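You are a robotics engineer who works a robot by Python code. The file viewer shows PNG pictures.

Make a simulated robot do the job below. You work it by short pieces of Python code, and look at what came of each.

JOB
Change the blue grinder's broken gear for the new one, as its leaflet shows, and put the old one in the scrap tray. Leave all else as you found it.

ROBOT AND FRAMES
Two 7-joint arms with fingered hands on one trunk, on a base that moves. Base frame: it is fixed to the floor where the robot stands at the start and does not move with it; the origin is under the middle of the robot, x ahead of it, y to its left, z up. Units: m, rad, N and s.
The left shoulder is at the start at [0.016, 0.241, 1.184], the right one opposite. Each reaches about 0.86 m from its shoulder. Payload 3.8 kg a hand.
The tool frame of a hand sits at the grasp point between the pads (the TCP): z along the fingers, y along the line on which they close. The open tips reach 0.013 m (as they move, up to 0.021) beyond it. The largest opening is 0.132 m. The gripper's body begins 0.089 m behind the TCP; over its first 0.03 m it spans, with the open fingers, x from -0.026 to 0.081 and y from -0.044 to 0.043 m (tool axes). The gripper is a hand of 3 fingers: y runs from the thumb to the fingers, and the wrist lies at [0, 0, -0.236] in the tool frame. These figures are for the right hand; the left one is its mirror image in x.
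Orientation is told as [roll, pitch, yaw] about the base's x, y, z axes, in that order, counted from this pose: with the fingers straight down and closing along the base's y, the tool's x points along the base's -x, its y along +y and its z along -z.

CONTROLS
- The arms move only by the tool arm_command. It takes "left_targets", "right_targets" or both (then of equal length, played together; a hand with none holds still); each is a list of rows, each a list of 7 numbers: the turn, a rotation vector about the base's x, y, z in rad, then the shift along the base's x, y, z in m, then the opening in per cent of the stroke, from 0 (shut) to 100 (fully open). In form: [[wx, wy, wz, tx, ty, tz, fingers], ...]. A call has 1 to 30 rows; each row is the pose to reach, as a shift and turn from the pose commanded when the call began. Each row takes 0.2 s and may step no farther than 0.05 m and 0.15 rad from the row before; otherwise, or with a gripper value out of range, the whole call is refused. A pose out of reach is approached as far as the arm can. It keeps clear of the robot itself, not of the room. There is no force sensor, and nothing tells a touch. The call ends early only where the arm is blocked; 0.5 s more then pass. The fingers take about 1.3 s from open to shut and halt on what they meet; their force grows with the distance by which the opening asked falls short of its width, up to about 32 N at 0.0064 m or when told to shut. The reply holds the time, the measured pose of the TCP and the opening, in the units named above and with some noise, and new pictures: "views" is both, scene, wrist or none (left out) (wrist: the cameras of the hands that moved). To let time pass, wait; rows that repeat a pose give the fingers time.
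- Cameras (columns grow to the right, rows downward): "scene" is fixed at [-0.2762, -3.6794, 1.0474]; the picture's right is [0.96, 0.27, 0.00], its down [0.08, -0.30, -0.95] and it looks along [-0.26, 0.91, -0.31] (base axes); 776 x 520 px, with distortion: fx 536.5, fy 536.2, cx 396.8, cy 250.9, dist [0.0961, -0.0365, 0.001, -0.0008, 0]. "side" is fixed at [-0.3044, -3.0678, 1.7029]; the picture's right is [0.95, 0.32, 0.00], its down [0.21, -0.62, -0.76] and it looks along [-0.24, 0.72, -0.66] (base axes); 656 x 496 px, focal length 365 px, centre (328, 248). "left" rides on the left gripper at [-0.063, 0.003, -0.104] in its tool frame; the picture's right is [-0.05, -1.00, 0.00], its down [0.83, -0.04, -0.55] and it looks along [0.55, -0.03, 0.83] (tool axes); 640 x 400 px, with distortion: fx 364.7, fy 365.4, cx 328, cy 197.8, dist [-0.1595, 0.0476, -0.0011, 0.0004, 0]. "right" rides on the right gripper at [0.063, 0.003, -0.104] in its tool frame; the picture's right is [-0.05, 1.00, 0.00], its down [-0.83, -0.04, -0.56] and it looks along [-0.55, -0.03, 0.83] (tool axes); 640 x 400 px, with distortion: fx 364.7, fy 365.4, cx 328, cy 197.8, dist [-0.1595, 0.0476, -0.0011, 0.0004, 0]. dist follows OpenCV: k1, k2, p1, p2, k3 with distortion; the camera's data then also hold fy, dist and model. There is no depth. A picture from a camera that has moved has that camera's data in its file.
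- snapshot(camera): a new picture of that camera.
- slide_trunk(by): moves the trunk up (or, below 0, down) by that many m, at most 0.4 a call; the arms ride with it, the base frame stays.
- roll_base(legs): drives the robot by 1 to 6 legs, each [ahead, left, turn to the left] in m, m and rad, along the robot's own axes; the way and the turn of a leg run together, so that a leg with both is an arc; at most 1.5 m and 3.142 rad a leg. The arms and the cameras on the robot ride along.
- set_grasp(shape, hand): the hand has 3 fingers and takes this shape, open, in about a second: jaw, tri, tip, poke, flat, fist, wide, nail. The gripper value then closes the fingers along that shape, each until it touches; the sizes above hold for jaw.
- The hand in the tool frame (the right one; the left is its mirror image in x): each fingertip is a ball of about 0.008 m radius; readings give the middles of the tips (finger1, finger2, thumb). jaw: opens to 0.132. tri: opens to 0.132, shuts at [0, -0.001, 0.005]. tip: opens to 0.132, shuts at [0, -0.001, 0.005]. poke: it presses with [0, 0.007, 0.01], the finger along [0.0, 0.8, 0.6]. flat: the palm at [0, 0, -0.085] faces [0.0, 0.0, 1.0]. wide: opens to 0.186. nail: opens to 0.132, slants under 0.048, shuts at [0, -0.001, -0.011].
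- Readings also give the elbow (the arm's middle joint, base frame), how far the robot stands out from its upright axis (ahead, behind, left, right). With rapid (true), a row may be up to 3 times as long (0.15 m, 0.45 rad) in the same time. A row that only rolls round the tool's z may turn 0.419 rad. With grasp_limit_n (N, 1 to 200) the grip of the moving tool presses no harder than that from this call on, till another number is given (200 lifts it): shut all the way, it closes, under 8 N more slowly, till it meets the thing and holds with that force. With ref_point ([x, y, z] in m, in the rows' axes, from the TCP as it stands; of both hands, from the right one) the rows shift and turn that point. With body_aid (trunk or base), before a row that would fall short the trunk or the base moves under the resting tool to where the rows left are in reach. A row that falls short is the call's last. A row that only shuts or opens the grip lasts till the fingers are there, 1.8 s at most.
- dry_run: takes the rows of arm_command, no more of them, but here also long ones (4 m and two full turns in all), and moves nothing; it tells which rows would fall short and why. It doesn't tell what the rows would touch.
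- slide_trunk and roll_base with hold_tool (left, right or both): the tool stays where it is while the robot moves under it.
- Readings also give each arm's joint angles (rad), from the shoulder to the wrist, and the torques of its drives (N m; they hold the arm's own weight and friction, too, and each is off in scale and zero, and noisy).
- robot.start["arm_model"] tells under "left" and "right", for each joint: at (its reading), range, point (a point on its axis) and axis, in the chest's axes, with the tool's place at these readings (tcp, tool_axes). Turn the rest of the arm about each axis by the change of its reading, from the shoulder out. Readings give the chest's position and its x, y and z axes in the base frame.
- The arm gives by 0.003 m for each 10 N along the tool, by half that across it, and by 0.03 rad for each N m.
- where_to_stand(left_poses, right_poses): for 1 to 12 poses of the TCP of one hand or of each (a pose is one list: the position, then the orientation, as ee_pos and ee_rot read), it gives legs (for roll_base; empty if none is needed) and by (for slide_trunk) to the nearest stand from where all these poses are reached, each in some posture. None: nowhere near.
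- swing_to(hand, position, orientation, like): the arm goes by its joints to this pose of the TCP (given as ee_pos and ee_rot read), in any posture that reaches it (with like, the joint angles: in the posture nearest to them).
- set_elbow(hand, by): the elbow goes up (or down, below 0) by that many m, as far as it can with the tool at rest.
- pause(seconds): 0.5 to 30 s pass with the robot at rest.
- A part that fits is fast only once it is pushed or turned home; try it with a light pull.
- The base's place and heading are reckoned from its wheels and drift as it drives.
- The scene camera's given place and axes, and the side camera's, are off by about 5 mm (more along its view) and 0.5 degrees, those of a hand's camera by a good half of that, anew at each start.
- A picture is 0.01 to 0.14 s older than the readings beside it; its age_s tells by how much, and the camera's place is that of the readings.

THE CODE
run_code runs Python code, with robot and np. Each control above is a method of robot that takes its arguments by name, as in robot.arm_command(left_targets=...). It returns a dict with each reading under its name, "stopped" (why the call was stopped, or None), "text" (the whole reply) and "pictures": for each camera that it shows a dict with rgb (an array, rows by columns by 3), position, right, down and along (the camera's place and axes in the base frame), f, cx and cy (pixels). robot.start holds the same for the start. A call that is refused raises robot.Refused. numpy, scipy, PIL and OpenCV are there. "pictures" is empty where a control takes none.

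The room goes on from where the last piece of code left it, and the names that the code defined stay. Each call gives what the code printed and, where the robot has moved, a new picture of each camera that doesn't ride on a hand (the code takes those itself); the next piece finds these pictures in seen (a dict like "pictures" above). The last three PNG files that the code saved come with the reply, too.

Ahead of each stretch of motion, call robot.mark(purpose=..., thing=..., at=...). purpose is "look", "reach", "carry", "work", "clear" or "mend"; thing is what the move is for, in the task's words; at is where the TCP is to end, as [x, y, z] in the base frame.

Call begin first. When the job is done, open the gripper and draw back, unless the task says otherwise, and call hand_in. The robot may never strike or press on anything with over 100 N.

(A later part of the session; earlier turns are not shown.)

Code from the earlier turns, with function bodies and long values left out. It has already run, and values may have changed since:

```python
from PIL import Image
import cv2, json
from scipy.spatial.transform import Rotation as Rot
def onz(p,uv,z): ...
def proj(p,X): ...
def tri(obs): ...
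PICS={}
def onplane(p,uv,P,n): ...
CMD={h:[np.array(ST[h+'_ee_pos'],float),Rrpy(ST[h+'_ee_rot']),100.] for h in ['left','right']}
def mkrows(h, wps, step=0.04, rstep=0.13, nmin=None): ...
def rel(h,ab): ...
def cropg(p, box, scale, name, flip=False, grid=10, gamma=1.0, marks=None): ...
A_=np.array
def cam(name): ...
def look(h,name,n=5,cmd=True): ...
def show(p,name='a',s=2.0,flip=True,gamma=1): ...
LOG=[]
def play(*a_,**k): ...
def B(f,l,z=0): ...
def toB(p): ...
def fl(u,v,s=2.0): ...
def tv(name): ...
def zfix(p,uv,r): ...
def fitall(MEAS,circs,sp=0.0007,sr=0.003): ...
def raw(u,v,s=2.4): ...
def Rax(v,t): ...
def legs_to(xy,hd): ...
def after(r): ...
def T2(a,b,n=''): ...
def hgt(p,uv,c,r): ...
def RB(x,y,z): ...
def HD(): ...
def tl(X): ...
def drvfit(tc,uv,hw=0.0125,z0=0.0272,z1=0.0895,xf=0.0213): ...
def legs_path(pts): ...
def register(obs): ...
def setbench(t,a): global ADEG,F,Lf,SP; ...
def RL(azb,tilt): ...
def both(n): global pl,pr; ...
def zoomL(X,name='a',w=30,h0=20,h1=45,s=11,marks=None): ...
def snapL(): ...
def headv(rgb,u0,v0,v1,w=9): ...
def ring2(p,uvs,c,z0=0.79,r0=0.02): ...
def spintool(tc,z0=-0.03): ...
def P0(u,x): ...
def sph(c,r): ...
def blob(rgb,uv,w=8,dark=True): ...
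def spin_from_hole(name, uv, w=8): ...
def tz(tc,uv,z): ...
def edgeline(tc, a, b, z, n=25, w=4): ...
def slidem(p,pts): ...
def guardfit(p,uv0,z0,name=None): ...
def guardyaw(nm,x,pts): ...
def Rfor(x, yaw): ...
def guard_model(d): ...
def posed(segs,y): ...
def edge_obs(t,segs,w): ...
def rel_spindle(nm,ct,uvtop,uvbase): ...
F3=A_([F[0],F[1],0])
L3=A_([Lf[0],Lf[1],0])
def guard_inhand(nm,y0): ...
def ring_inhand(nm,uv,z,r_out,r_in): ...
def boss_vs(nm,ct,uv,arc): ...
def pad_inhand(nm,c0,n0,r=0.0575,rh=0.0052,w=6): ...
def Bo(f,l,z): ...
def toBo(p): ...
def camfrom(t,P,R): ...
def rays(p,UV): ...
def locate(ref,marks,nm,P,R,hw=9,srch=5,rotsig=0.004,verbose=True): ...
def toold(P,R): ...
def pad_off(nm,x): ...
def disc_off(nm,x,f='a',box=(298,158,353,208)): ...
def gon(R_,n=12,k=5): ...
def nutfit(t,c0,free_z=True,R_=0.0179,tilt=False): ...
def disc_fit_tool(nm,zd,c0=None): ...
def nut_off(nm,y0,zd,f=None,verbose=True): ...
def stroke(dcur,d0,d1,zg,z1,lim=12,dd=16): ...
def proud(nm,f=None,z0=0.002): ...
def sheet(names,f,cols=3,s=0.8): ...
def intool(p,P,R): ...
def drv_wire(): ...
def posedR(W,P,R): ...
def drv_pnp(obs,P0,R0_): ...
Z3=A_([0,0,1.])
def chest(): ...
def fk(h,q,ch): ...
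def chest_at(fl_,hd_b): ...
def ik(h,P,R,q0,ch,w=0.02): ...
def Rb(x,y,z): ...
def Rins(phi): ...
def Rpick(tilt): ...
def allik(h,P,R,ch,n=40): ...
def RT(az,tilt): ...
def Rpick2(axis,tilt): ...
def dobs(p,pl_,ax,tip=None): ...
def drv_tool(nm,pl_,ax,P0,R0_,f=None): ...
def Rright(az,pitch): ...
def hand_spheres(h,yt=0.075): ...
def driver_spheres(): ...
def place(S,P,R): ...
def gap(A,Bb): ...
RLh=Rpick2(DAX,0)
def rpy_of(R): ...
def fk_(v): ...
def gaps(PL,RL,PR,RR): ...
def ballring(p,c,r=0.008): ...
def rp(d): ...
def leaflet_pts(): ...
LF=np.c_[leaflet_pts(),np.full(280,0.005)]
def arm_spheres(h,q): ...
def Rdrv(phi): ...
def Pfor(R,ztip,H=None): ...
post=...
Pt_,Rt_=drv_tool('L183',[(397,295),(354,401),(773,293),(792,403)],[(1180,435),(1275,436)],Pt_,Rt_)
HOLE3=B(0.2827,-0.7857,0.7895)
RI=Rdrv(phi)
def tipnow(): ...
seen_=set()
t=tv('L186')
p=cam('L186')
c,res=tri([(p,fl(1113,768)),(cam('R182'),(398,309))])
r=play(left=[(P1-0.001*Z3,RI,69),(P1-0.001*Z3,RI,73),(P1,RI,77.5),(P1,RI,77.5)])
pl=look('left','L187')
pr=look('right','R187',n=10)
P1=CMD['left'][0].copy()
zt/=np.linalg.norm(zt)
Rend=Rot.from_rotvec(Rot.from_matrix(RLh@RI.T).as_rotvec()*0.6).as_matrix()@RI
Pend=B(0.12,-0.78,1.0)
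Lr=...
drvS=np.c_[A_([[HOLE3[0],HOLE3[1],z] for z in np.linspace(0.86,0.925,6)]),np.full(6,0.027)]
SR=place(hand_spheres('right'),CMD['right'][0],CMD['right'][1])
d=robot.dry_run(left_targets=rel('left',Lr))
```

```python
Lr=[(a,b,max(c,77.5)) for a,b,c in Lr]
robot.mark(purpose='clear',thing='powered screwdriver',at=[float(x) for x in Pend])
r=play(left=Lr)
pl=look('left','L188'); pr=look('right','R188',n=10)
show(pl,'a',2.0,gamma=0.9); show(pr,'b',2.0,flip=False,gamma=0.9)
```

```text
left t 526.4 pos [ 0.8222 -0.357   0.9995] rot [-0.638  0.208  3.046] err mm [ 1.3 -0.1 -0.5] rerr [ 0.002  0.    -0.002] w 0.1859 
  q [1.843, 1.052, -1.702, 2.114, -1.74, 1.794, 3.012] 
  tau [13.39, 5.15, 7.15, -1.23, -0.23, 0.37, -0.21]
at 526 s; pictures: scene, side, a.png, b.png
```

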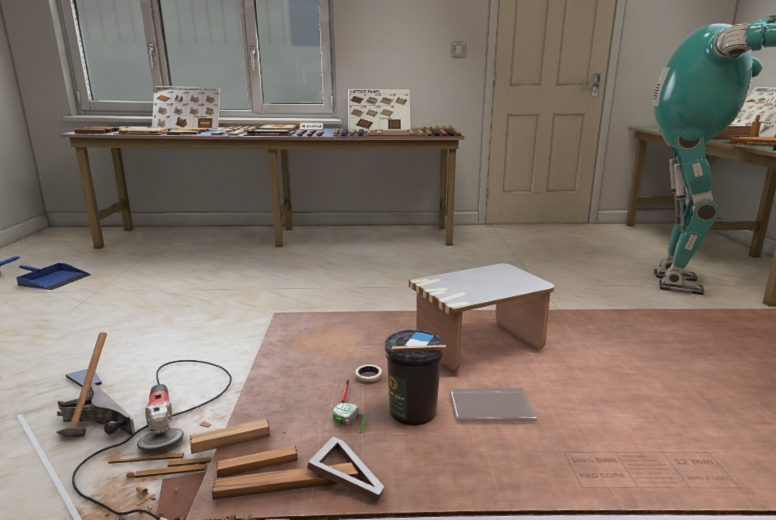

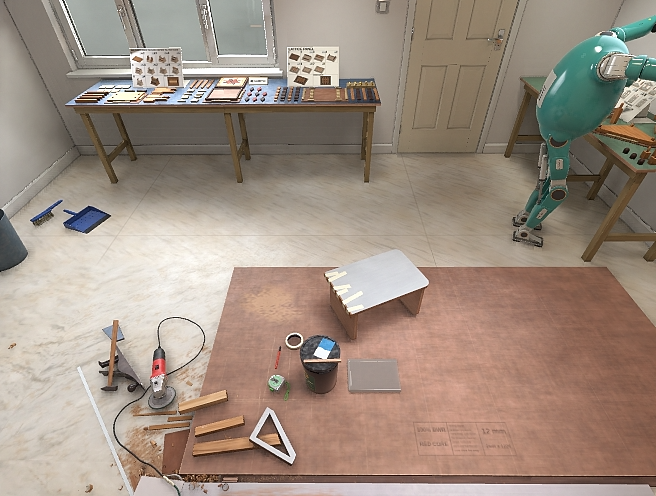

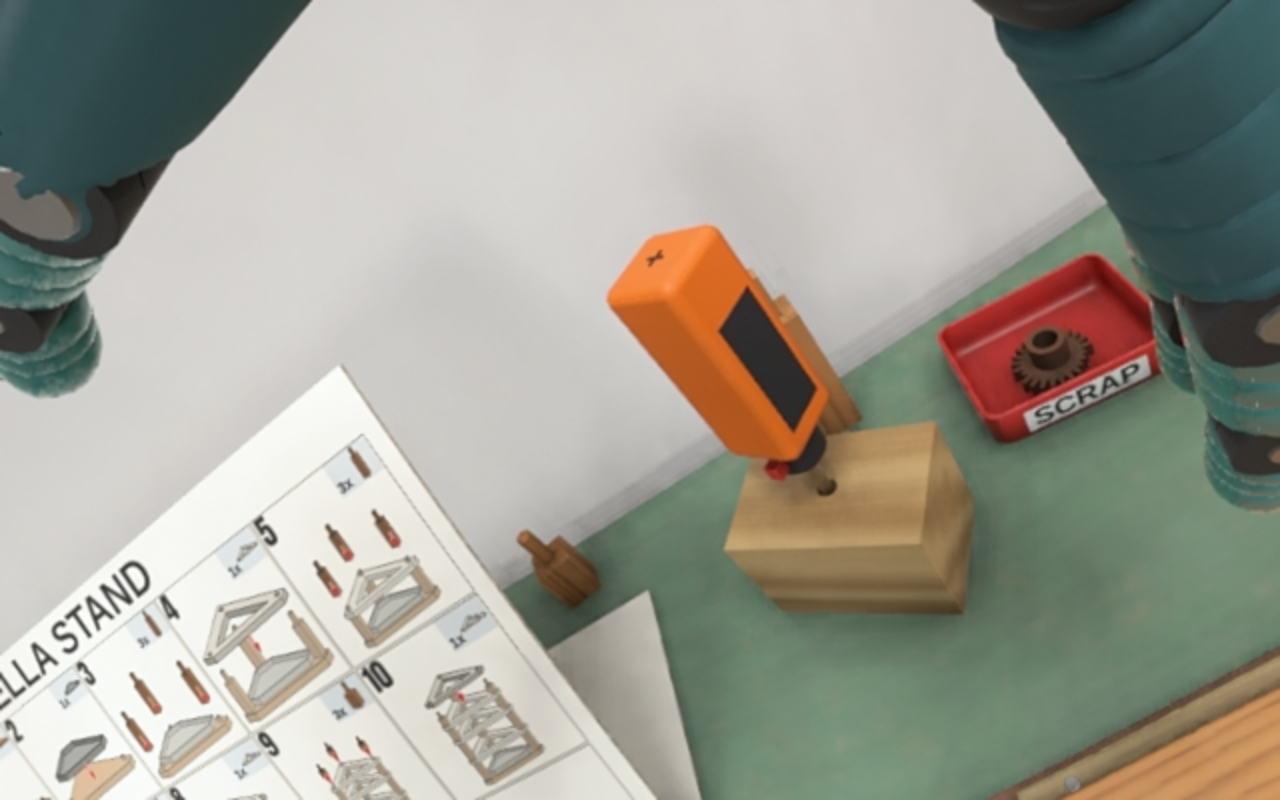

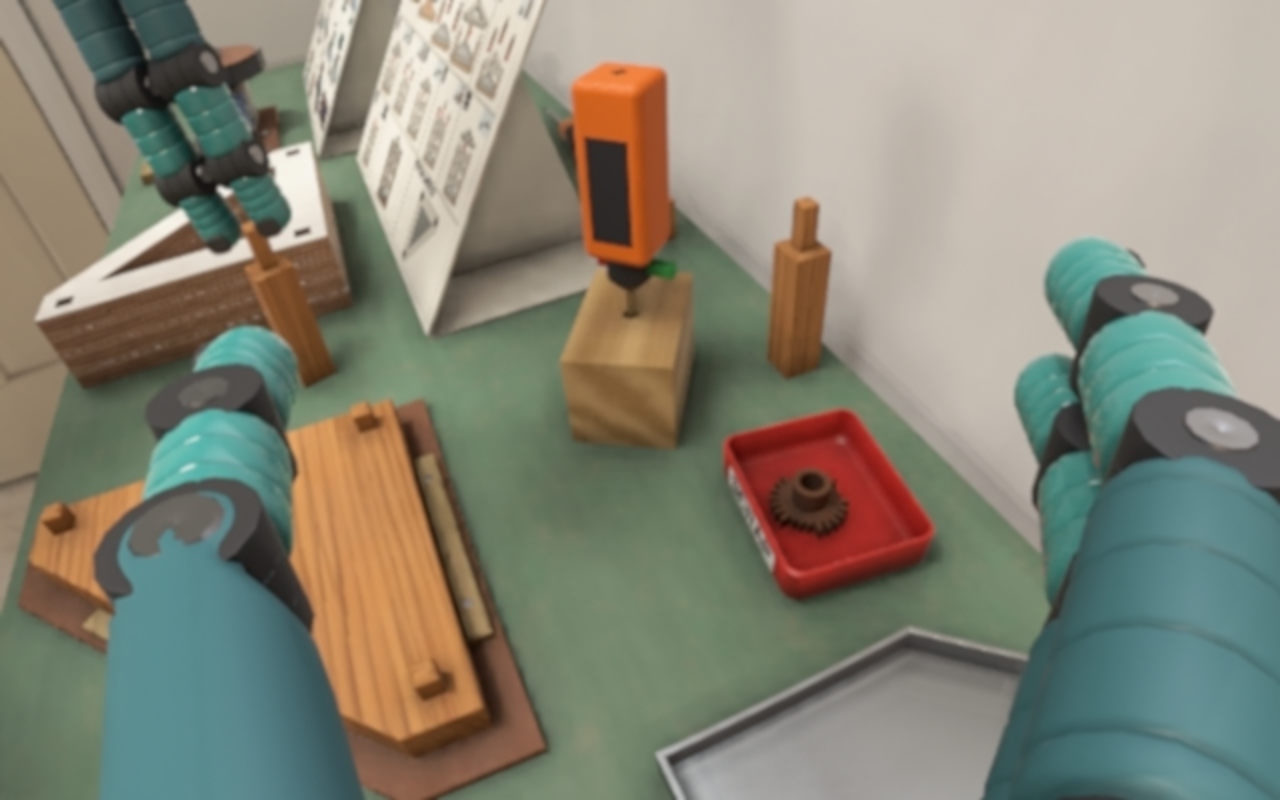

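```python
print(list(PICS.keys()))
import glob,os
print(sorted(glob.glob('*.png'),key=os.path.getmtime)[:80], os.getcwd())
keys=list(PICS.keys())[:30]
tiles=[]
for k in keys:
    im=cv2.resize(PICS[k]['rgb'][::-1,::-1].copy(),(320,200),interpolation=cv2.INTER_AREA); cv2.putText(im,k,(4,16),0,0.6,(255,0,0),2); tiles.append(im)
while len(tiles)%5: tiles.append(np.zeros_like(tiles[0]))
Image.fromarray(np.vstack([np.hstack(tiles[i:i+5]) for i in range(0,len(tiles),5)])).save('a.png')
cropg(cam('R180'),(0,60,130,240),5,'b',grid=20)
```

```text
['L0', 'R0', 'S0', 'C0', 'L1', 'S1', 'C1', 'R1', 'L2', 'L3', 'R2', 'R3', 'L3b', 'L4', 'R4', 'L5', 'R5', 'L6', 'R6', 'L7', 'R7', 'L8', 'R8', 'L9', 'R9', 'L10', 'R10', 'L11', 'R11', 'L12', 'R12', 'L13', 'R13', 'L14', 'L15', 'L16', 'R16', 'L17', 'L18', 'R18', 'L19', 'R19', 'L20', 'R20', 'L21', 'L22', 'R22', 'L23', 'R23', 'L24', 'R24', 'L25', 'R25', 'L26', 'R26', 'L27', 'L28', 'R28', 'L29', 'R29', 'L30', 'R30', 'L31', 'R31', 'L32', 'L33', 'L34', 'R34', 'L35', 'L36', 'R36', 'L37', 'R37', 'L38', 'R38', 'S2', 'C2', 'L39', 'L40', 'L41', 'R41', 'L42', 'L43', 'L44', 'C3', 'S3', 'L45', 'R45', 'L46', 'L47', 'L48', 'R49', 'L49', 'R50', 'R51', 'R52', 'R53', 'L53', 'R54', 'L54', 'R55', 'L55', 'L56', 'L57', 'R57', 'L58', 'R58', 'L59', 'R59', 'L60', 'R60', 'L61', 'R61', 'L62', 'R62', 'L63', 'R63', 'L64', 'R64', 'L65', 'R65', 'L66', 'R66', 'L67', 'L68', 'L69', 'R69', 'L70', 'L71', 'L72', 'L73', 'L74', 'L75', 'L76', 'L77', 'L78', 'L79', 'L80', 'L81', 'L82', 'L83', 'L84', 'L85', 'L86', 'L87', 'L88', 'L89', 'L90', 'L91', 'L92', 'L93', 'L94', 'L95', 'L96', 'L97', 'L98', 'L99', 'L100', 'L101', 'L102', 'R102', 'L103', 'R103', 'L104', 'R104', 'L105', 'R105', 'L106', 'R106', 'L107', 'R107', 'L108', 'R108', 'L109', 'R109', 'L110', 'R110', 'L111', 'R111', 'L112',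 'L113', 'L114', 'L115', 'L116', 'L117', 'L118', 'L119', 'L120', 'L121', 'L122', 'L123', 'L124', 'L125', 'L126', 'L127', 'L128', 'L129', 'L130', 'L131', 'L132', 'L133', 'L134', 'L135', 'L136', 'L137', 'L138', 'L139', 'L140', 'L141', 'L142', 'L143', 'L144', 'L145', 'L146', 'L147', 'L148', 'L149', 'L150', 'L151', 'L152', 'L153', 'L154', 'L155', 'L156', 'L157', 'L158', 'L159', 'L160', 'L161', 'L162', 'L163', 'L164', 'L165', 'R165', 'L166', 'R166', 'L167', 'L168', 'L169', 'R169', 'L170', 'R170', 'L171', 'L172', 'L173', 'L174', 'L175', 'L176', 'L177', 'L178', 'L179', 'R179', 'L180', 'R180', 'L181', 'R181', 'L182', 'R182', 'L183', 'R183', 'R183b', 'L184', 'R184', 'L185', 'R185', 'L186', 'R186', 'L187', 'R187', 'L188', 'R188']
['left0.png', 'right0.png', 'side0.png', 'c0.png', 's0.png', 'L1.png', 'c.png', 'a.png', 'b.png'] /workdir/runs/start0
at 526 s; pictures: a.png, b.png
```

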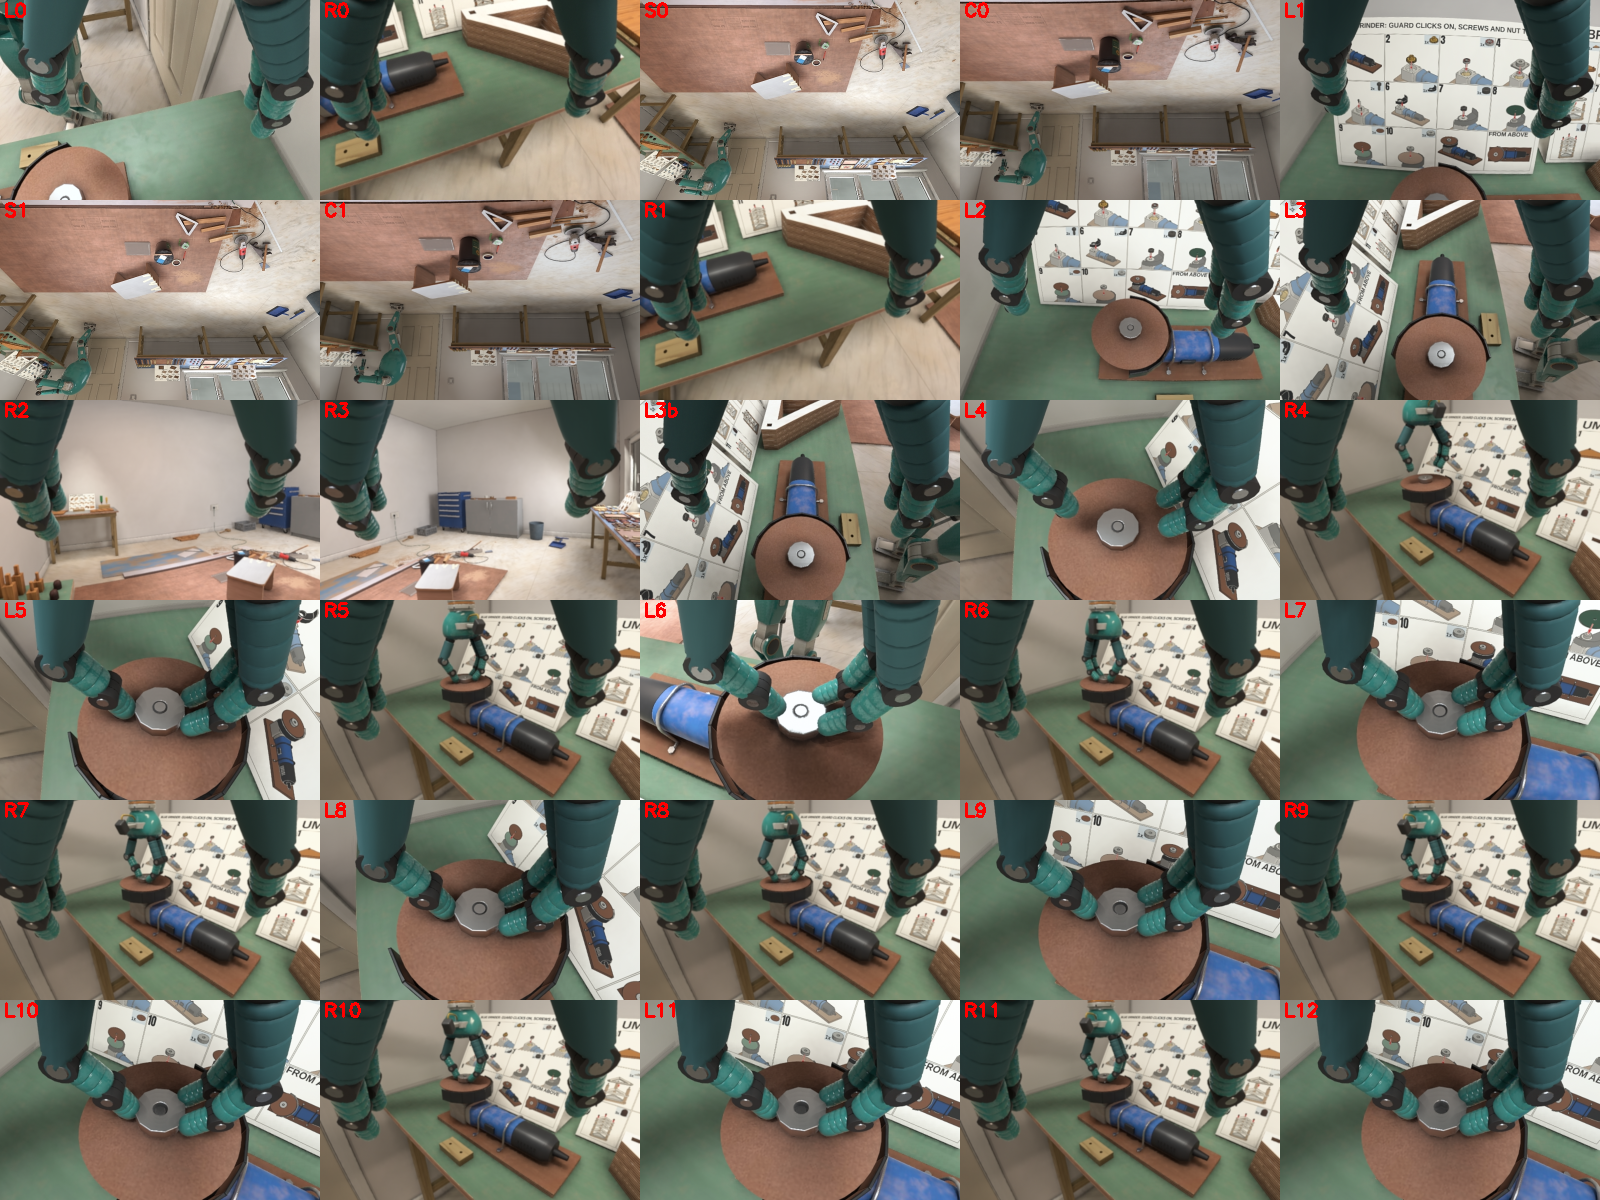

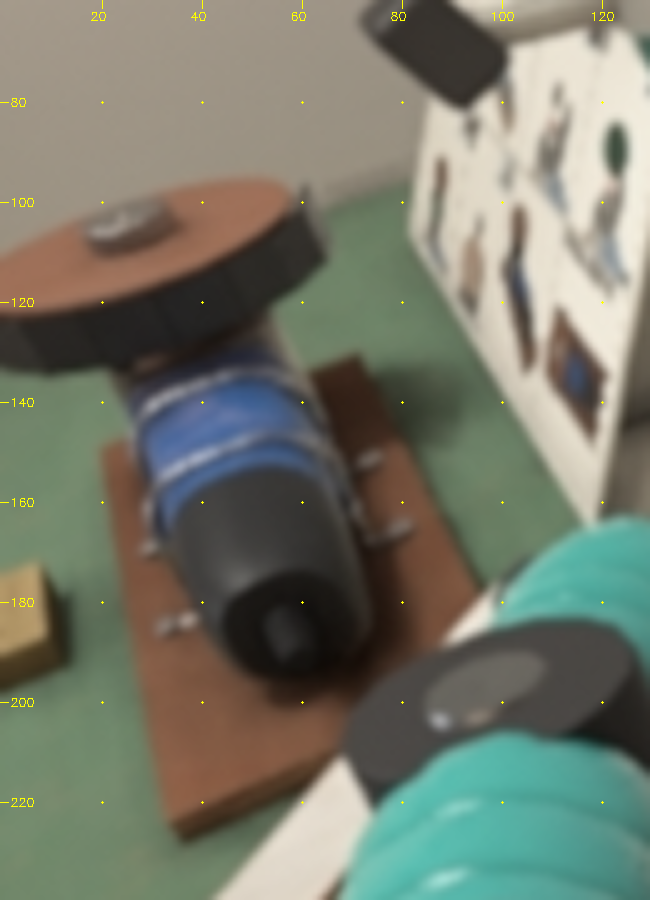

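```python
keys=['L39','L40','L41','R41','L42','L43','L44','L45','R45','L46','L47','L48']
tiles=[]
for k in keys:
    im=cv2.resize(PICS[k]['rgb'][::-1,::-1].copy(),(480,300),interpolation=cv2.INTER_AREA); cv2.putText(im,k,(4,16),0,0.6,(255,0,0),2); tiles.append(im)
Image.fromarray(np.vstack([np.hstack(tiles[i:i+3]) for i in range(0,len(tiles),3)])).save('a.png')
show(PICS['L1'],'b',2.2,gamma=0.8)
p=cam('L188'); Pd,Rd=drv_pnp([(p,(0.02,-0.013,0.032),fl(749,287)),(p,(0.02,0.013,0.032),fl(720,331)),(p,(0.02,-0.013,0.0966),fl(817,388)),(p,(0.02,0.013,0.0966),fl(794,431)),(p,(0,0,0),fl(655,259)),(cam('R188'),(0,0,0),(309.5,35.5))],A_([HOLE3[0],HOLE3[1],0.948]),RI@Rt_)
g=-Rd[:,1]; print('top',np.round(toB(Pd),4),'axis',np.round(Rd[:,2],3),'green azimuth',np.degrees(np.arctan2(g@L3,g@F3)))
```

```text
res [ 1.   0.5  0.1 -0.5  0.1  0.4 -0.4 -0.6 -0.3  0.9 -0.3  1.1]
top [ 0.29   -0.7835  0.945 ] axis [-0.013 -0.019 -1.   ] green azimuth -45.86532484786817
at 526 s; pictures: a.png, b.png
```

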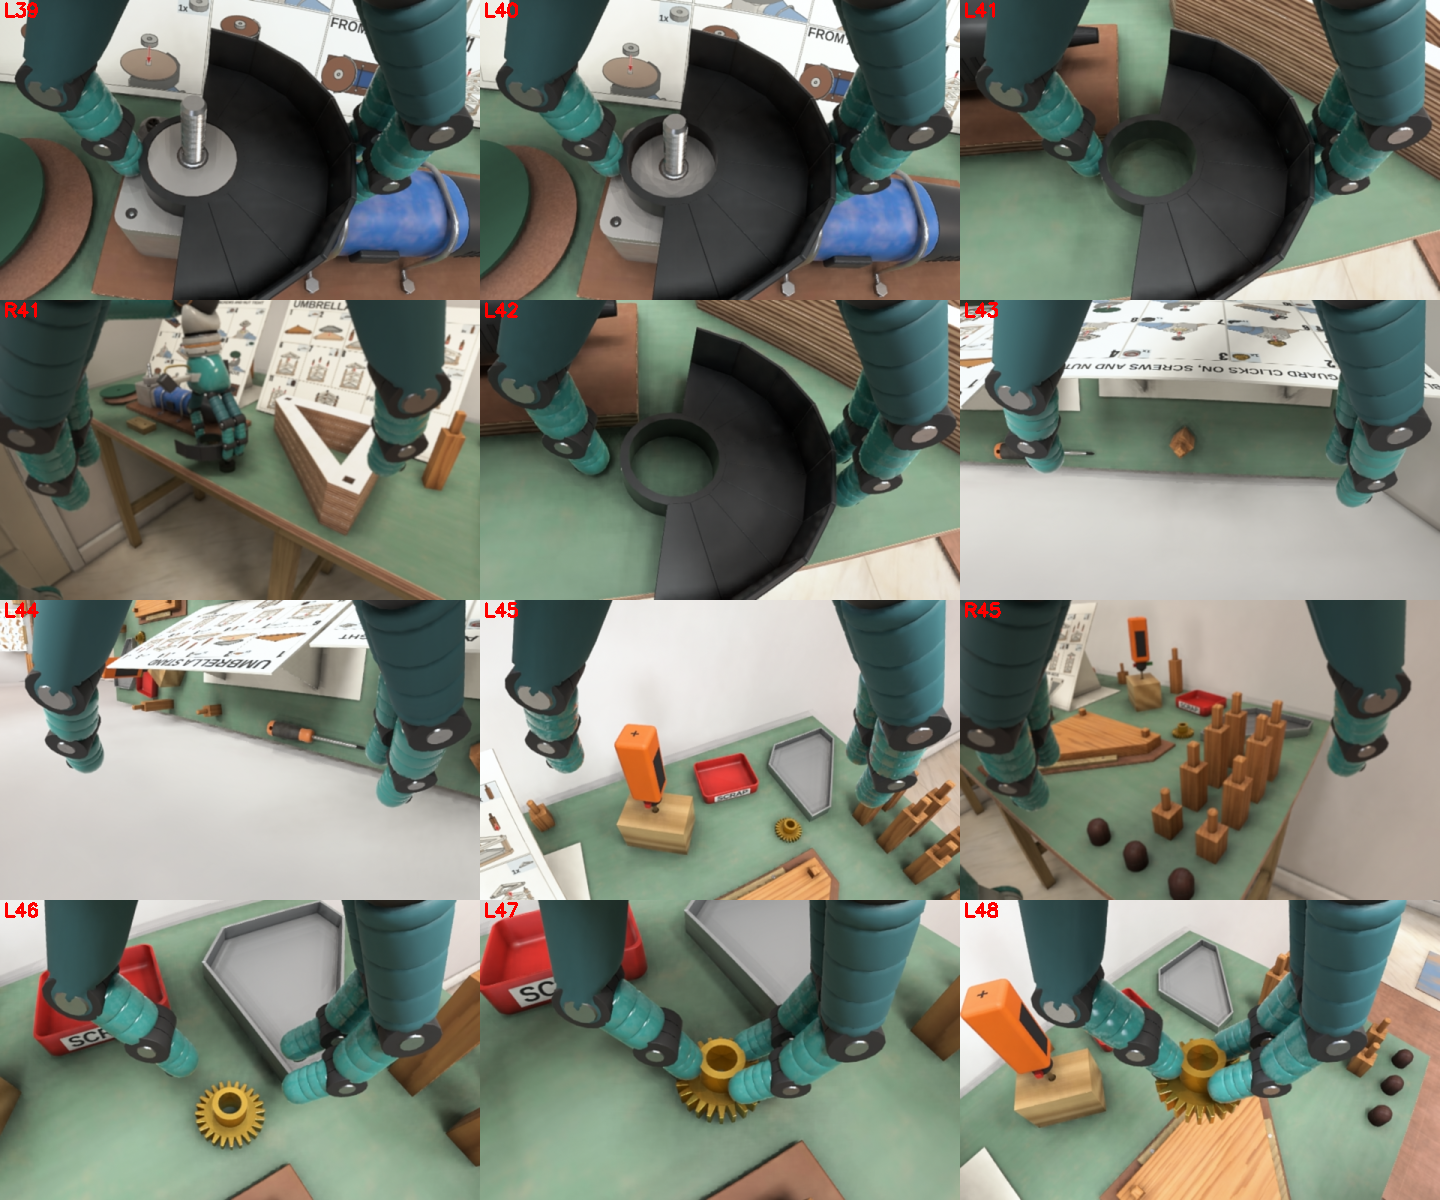

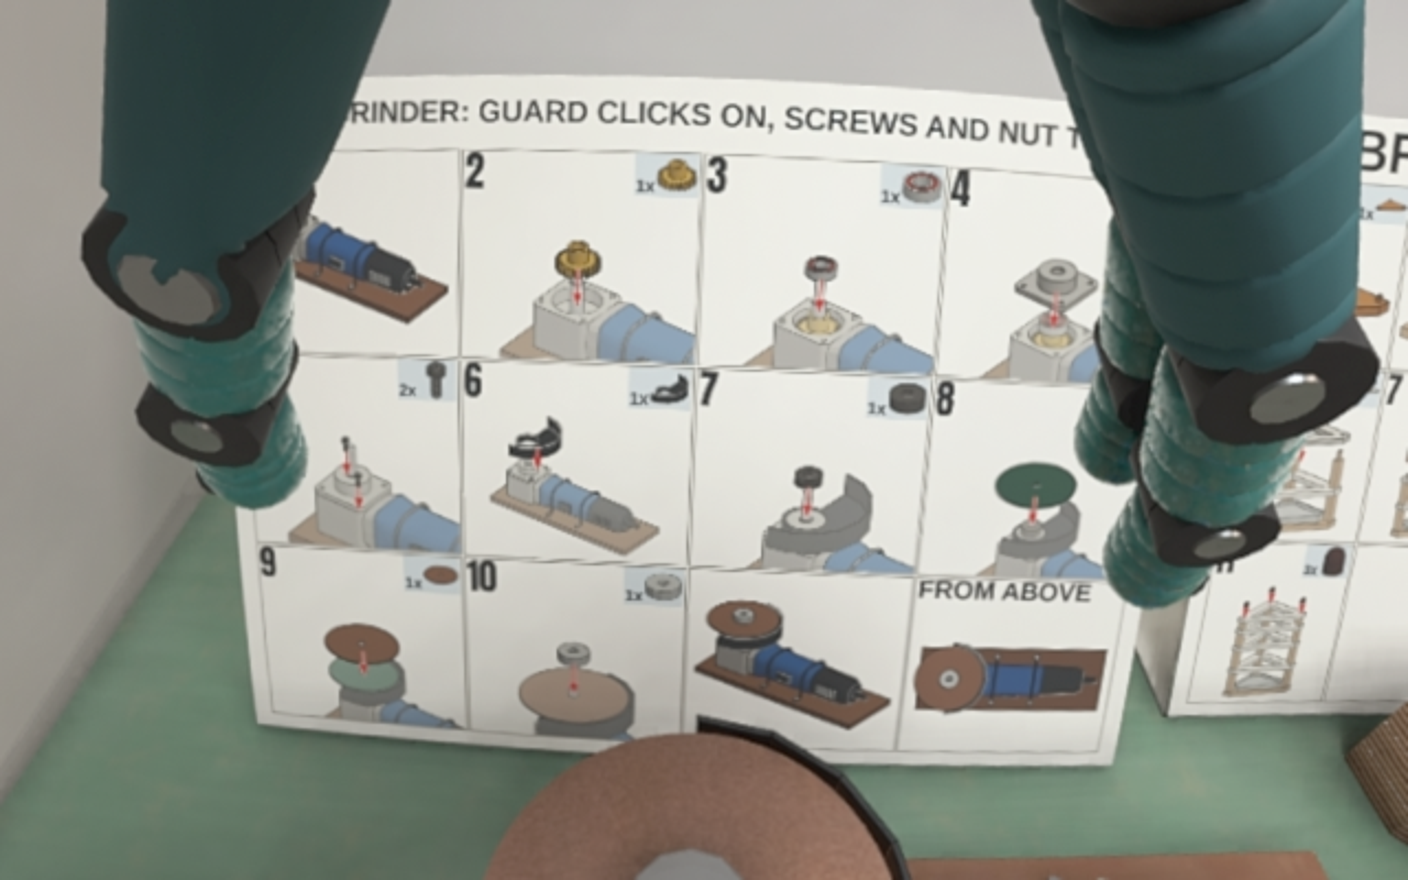

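Request:
hand_in()

```text
Handed in.
```

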